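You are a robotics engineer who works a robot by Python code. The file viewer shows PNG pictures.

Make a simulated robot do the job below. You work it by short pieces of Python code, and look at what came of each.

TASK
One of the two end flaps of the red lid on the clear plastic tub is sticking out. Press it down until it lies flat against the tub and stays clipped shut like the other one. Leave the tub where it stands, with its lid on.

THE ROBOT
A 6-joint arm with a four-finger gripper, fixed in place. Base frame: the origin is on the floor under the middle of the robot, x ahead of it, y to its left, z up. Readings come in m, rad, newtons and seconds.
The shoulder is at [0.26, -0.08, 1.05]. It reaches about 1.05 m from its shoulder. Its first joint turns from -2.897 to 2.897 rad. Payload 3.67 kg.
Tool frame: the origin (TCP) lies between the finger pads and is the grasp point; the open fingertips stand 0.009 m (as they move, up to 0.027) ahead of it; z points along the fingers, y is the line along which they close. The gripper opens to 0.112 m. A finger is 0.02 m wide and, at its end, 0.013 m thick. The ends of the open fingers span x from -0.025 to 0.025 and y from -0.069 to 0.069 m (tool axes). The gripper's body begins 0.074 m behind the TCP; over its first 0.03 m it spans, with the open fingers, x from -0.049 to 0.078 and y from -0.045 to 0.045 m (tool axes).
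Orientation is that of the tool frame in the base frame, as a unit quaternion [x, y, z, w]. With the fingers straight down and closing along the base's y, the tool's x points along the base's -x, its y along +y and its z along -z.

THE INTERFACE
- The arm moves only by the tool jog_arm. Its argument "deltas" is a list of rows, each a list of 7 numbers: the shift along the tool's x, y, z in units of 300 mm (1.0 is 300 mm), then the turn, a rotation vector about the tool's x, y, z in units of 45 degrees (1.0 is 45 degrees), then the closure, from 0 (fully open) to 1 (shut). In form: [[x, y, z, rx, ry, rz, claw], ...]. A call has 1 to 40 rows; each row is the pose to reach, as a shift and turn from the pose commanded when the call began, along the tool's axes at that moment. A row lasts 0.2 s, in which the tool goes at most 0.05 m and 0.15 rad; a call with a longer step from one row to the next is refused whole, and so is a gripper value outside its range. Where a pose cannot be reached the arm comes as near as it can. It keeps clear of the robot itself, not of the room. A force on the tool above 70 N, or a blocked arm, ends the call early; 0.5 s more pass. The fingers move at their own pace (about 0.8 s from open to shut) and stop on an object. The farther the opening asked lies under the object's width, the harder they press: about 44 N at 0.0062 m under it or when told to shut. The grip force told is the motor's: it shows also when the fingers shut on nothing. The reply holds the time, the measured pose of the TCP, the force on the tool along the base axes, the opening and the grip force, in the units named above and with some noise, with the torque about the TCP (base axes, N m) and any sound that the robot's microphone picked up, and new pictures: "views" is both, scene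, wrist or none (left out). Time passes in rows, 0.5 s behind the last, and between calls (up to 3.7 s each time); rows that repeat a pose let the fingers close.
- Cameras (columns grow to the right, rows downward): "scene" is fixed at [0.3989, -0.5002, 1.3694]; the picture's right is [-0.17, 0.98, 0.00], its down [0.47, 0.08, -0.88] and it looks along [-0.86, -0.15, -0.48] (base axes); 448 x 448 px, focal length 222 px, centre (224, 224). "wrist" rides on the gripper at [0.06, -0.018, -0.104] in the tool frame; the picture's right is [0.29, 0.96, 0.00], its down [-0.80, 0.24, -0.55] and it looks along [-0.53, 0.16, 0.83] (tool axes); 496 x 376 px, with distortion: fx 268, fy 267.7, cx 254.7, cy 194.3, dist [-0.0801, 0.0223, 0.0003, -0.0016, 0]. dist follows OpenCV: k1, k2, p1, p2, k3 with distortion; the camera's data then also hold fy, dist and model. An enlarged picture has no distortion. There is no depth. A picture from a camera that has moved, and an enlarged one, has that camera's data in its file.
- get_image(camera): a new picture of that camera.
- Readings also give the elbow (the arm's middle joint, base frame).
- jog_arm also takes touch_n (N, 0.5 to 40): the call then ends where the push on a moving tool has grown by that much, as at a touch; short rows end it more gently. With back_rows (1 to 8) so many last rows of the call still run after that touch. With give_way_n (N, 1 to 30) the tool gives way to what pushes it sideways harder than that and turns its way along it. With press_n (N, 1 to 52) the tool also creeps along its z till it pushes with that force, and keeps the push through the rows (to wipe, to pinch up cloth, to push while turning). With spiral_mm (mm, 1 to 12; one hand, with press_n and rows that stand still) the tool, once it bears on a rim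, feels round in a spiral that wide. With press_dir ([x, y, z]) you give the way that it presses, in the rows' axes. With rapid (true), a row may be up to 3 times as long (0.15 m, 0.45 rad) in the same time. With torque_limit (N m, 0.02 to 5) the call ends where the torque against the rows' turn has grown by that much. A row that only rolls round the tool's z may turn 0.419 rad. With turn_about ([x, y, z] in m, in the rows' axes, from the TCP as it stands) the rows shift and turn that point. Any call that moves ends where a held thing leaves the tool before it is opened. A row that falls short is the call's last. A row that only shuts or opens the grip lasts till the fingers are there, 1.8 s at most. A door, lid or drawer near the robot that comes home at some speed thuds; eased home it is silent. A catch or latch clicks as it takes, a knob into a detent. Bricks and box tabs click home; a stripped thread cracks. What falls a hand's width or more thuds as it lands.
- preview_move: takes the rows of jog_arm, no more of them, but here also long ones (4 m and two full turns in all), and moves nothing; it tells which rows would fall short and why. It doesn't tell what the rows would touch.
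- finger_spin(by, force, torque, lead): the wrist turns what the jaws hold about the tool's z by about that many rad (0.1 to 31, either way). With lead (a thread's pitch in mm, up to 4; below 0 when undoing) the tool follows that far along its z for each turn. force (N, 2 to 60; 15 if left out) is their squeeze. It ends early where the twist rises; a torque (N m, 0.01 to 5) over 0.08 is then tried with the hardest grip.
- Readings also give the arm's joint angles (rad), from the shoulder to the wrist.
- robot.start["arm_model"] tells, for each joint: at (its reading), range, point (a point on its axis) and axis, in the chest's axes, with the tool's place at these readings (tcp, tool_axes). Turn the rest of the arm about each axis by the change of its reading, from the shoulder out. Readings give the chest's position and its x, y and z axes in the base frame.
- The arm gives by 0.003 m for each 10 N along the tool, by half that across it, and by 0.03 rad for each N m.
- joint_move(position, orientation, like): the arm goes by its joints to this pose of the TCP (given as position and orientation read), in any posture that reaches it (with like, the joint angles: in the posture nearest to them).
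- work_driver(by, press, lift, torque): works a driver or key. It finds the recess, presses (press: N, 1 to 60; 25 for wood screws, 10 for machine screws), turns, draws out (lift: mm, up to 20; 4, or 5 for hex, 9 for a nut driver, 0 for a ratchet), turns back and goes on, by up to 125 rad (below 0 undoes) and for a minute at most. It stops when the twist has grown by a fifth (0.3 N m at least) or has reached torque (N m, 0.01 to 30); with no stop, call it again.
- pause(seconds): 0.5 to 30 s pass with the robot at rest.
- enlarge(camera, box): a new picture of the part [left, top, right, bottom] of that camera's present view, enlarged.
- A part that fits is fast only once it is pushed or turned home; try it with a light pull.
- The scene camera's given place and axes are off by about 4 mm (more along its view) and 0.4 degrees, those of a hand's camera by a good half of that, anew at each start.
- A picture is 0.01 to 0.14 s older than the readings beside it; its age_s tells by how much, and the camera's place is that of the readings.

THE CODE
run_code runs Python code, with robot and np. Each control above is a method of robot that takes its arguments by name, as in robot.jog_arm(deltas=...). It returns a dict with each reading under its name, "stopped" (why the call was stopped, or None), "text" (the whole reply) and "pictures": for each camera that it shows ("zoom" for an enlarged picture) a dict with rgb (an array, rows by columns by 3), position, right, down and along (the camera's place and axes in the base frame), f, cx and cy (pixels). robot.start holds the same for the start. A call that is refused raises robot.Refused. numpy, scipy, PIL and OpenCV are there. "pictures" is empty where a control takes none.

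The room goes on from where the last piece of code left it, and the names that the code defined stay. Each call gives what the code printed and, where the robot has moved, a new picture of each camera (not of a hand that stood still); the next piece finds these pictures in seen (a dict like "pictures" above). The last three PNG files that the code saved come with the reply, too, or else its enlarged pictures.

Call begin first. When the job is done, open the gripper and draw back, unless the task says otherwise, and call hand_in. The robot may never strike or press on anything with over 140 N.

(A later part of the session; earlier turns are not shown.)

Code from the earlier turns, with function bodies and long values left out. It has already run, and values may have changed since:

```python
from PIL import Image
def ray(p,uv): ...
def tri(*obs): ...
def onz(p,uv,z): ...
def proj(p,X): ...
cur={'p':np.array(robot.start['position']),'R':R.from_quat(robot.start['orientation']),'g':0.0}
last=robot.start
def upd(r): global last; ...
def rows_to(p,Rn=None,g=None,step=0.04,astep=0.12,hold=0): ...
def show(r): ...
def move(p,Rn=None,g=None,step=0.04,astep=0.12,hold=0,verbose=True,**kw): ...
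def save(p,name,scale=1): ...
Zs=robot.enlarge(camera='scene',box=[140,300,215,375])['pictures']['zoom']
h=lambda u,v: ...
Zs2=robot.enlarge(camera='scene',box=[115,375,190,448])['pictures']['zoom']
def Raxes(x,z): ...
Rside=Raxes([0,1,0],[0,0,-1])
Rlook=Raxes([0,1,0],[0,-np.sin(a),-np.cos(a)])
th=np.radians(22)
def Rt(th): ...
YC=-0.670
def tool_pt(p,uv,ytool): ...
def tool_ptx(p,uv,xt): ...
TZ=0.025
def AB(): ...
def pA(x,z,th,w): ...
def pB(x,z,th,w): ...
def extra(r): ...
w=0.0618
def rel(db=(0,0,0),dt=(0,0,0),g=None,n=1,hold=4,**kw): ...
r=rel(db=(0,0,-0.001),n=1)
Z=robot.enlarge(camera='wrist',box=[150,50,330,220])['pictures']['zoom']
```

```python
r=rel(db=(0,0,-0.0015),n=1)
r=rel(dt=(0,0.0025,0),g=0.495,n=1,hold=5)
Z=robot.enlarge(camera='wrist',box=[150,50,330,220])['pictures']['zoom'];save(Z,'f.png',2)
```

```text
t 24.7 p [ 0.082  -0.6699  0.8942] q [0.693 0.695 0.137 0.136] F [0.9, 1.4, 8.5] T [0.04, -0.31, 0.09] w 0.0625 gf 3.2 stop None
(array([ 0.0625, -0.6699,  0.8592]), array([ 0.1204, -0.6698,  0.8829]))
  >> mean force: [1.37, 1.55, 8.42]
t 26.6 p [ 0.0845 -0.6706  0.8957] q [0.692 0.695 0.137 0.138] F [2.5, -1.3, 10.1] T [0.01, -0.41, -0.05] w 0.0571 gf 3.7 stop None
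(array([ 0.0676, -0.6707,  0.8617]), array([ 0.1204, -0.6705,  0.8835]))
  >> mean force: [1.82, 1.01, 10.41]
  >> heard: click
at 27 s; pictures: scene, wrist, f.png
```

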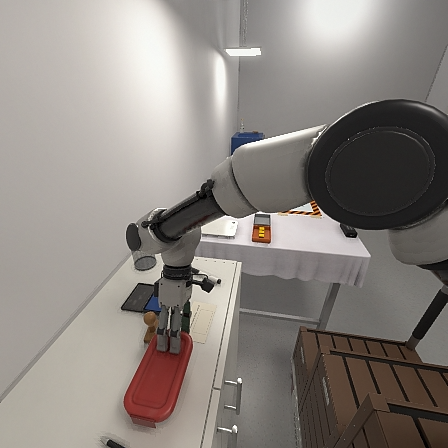

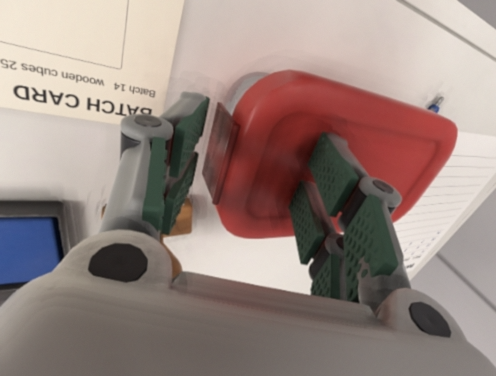

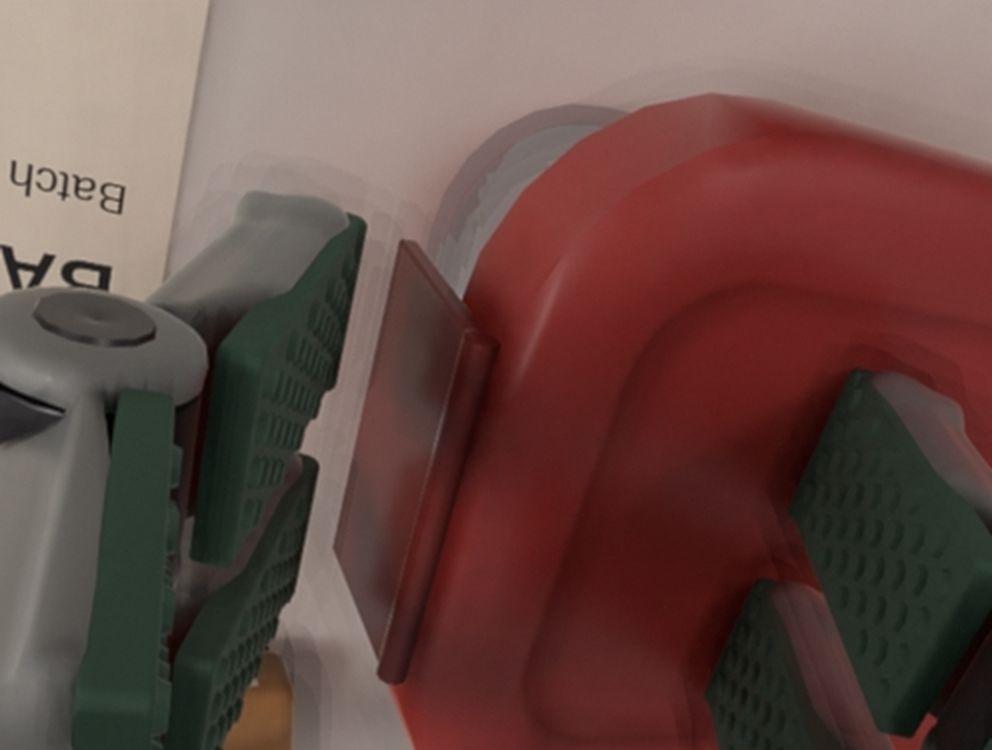

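```python
def ony(p,uv,y):
    o,d=ray(p,uv);return o+d*(y-o[1])/d[1]
print('hinge',ony(Z,h(482,337),-0.6487),'tip',ony(Z,h(408,241),-0.6487))
print('hinge',ony(Z,h(392,678),-0.692),'tip outer',ony(Z,h(335,548),-0.692))
r=rel(db=(0,0,0.008),n=4,hold=2)
r=rel(db=(-0.004,0,0.06),n=6,hold=3)
```

```text
hinge [ 0.0737 -0.6487  0.8843] tip [ 0.0735 -0.6487  0.8581]
hinge [ 0.0742 -0.692   0.884 ] tip outer [ 0.0737 -0.692   0.8559]
t 27.8 p [ 0.0849 -0.6708  0.8989] q [0.693 0.695 0.134 0.134] F [-0.4, 0.4, 0.0] T [0.0, 0.03, 0.0] w 0.0564 gf 0.2 stop None
(array([ 0.068 , -0.6709,  0.8652]), array([ 0.1204, -0.6707,  0.8862]))
  >> mean force: [-0.4, 0.23, 0.07]
t 29.7 p [ 0.0805 -0.6695  0.958 ] q [0.693 0.695 0.134 0.134] F [0.3, 0.2, 0.4] T [0.01, 0.01, -0.03] w 0.0564 gf 0.1 stop None
(array([ 0.0636, -0.6696,  0.9243]), array([ 0.116 , -0.6694,  0.9453]))
  >> mean force: [-0.05, 0.47, 0.44]
at 30 s; pictures: scene, wrist
```

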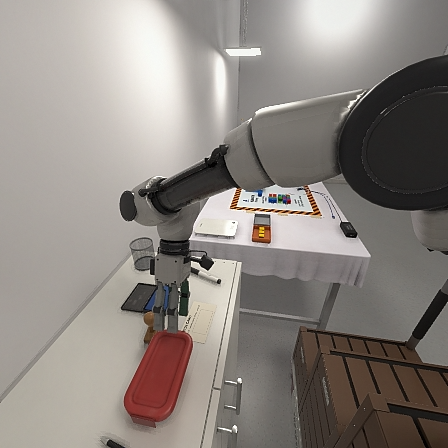

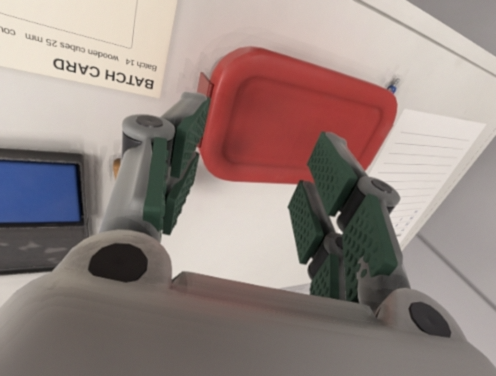

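```python
r=move([0.07,-0.60,1.02],Rside,g=0.0,hold=2)
r=move([0.07,-0.55,0.93],Rlook,hold=4);extra(r)
p=robot.get_image(camera='wrist')['pictures']['wrist']
u,v=proj(p,[0.075,-0.66,0.868])
Zf=robot.enlarge(camera='wrist',box=[int(u-55),int(v-42),int(u+55),int(v+42)])['pictures']['zoom'];save(Zf,'f.png',2)
r=move([0.24,-0.55,0.93],Rlook,hold=4);extra(r)
p=robot.get_image(camera='wrist')['pictures']['wrist']
u,v=proj(p,[0.248,-0.66,0.868])
Zg=robot.enlarge(camera='wrist',box=[int(u-55),int(v-42),int(u+55),int(v+42)])['pictures']['zoom'];save(Zg,'g.png',2)
```

```text
t 31.2 p [ 0.0703 -0.5993  1.0201] q [0.708 0.706 0.002 0.001] F [0.4, 0.5, 0.7] T [-0.02, 0.02, 0.0] w 0.1118 gf 0.0 stop None
t 33.4 p [ 0.0692 -0.5532  0.9314] q [ 0.665  0.663 -0.244  0.242] F [-0.2, -0.1, -0.3] T [-0.02, 0.0, 0.0] w 0.1118 gf 0.1 stop None
  >> mean force: [0.61, -0.47, 0.21]
t 35.3 p [ 0.2409 -0.5476  0.9302] q [ 0.664  0.666 -0.24   0.241] F [0.1, 0.2, 0.4] T [-0.03, 0.03, -0.02] w 0.1118 gf 0.1 stop None
  >> mean force: [0.44, -0.12, -0.02]
at 35 s; pictures: scene, wrist, f.png, g.png
```

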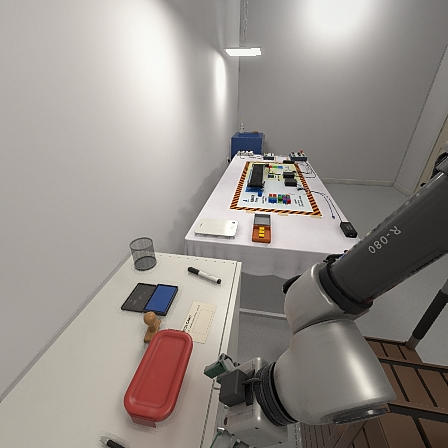

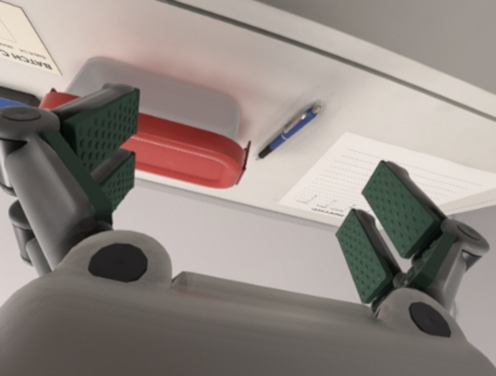

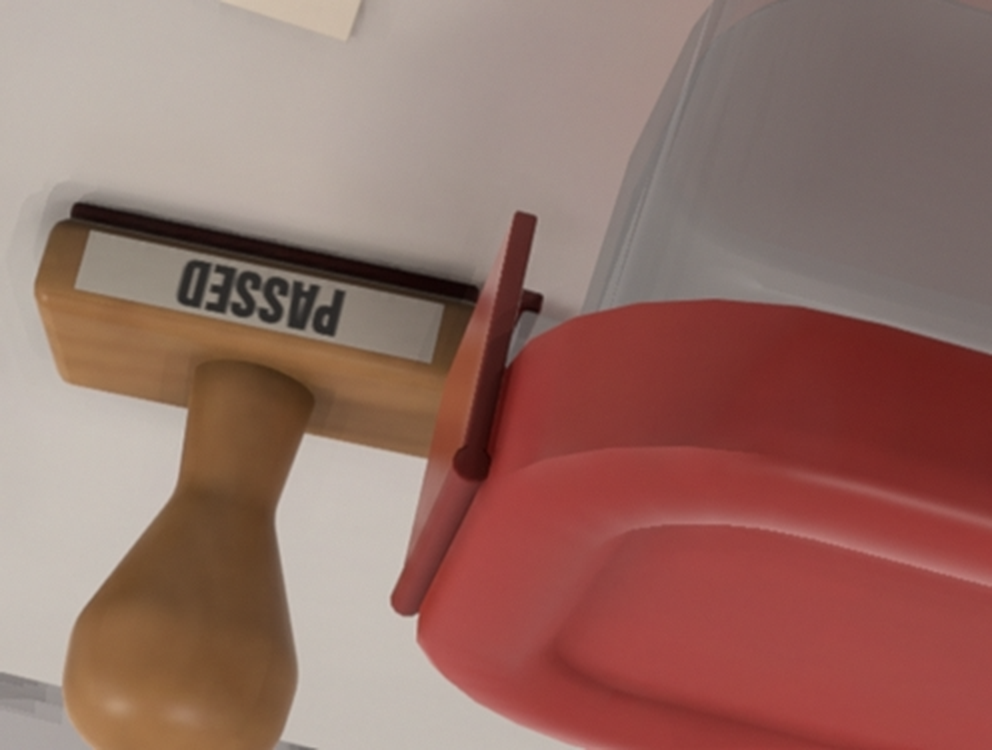

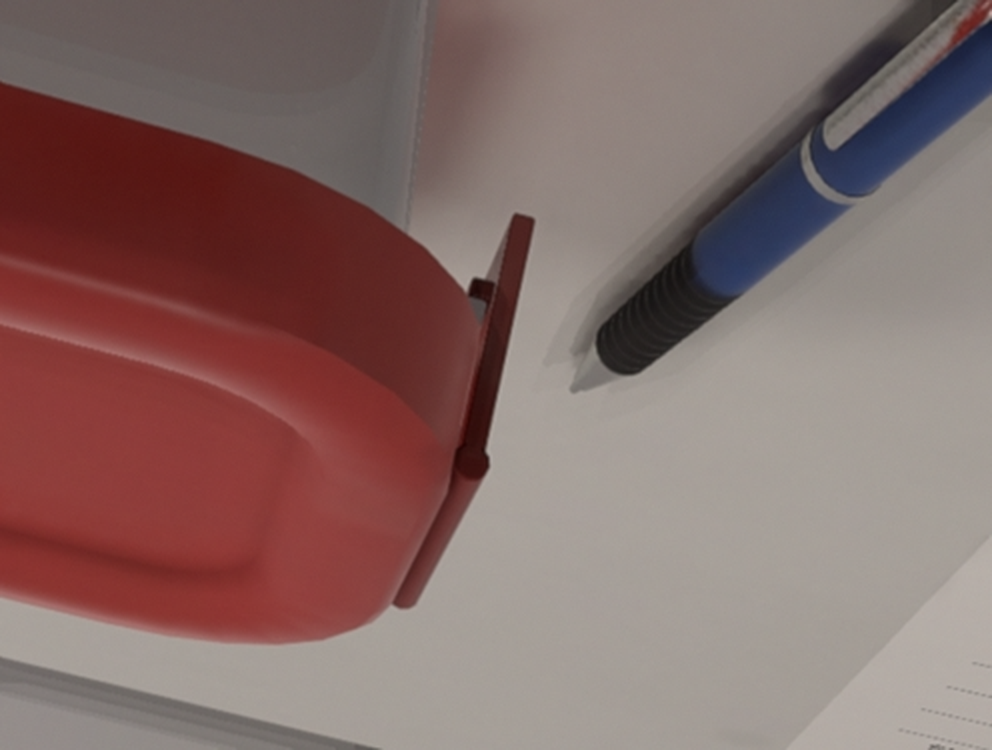

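```python
for nm,Zq,hg,tp in (('pressed',Zf,(471,461),(526,214)),('other',Zg,(473,463),(523,216))):
    a_=ony(Zq,h(*hg),-0.648);b_=ony(Zq,h(*tp),-0.648)
    print(nm,a_,b_,np.degrees(np.arctan2(b_[0]-a_[0],a_[2]-b_[2])))
r=move([0.07,-0.55,0.97],Rlook,hold=1)
r=move([0.0,-0.58,1.08],Rside,hold=2)
r=robot.pause(seconds=3);upd(r);extra(r)
Zs4=robot.enlarge(camera='scene',box=[140,300,215,375])['pictures']['zoom']
Zs5=robot.enlarge(camera='scene',box=[115,375,190,448])['pictures']['zoom']
Image.fromarray(np.vstack([np.hstack([Zs['rgb'],Zs4['rgb']]),np.hstack([Zs2['rgb'],Zs5['rgb']])])).save('cmp.png')
```

```text
pressed [ 0.0729 -0.648   0.8822] [ 0.073  -0.648   0.8553] 0.1048434888301522
other [ 0.246  -0.648   0.8825] [ 0.2457 -0.648   0.8553] -0.5661826339660335
t 36.8 p [ 0.0731 -0.5525  0.9703] q [ 0.663  0.666 -0.24   0.244] F [0.0, -0.1, 0.6] T [-0.01, 0.0, -0.02] w 0.1118 gf 0.1 stop None
t 38.6 p [-0.0038 -0.5801  1.0809] q [ 0.708  0.706 -0.003 -0.002] F [-0.2, 0.2, 0.0] T [0.02, -0.03, -0.01] w 0.1118 gf 0.0 stop None
  >> mean force: [-0.09, 0.05, 0.06]
at 42 s; pictures: scene, wrist, cmp.png
```

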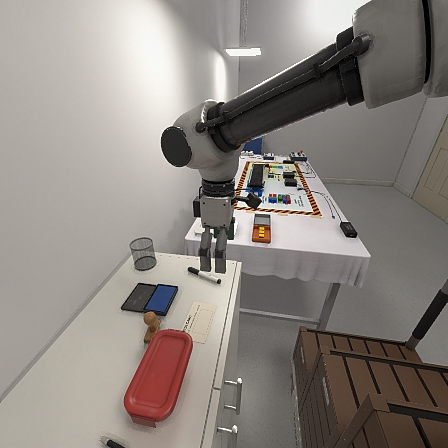

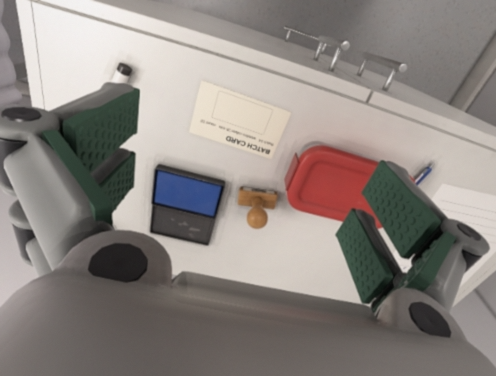

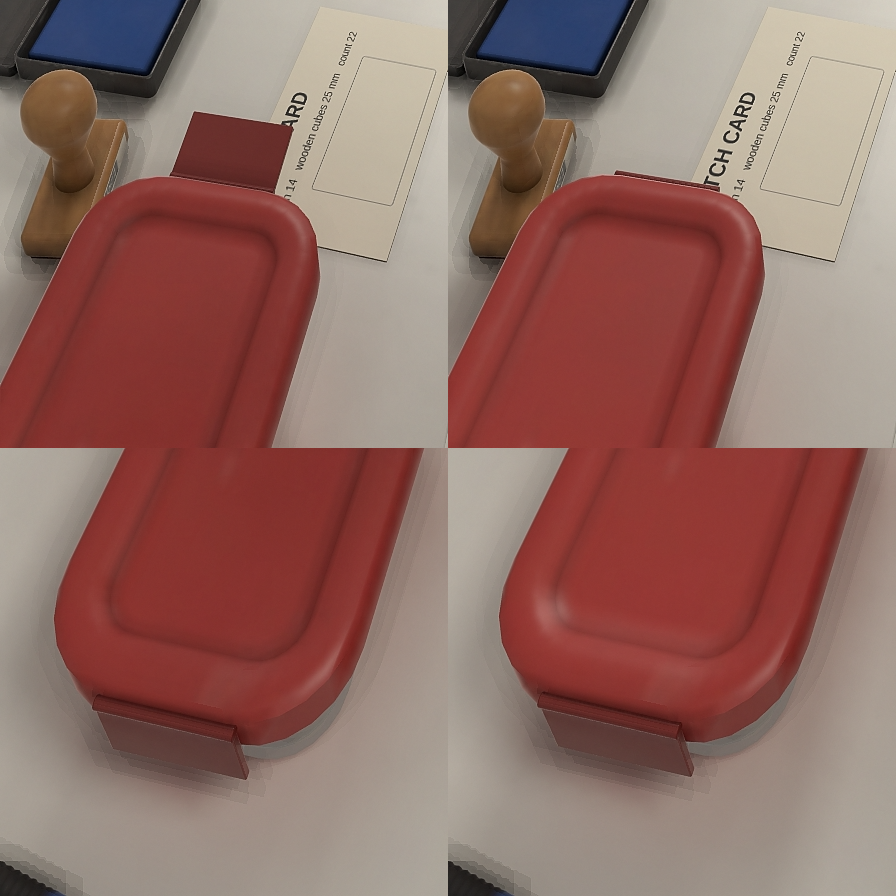

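Request:
hand_in()

```text
Handed in.
```

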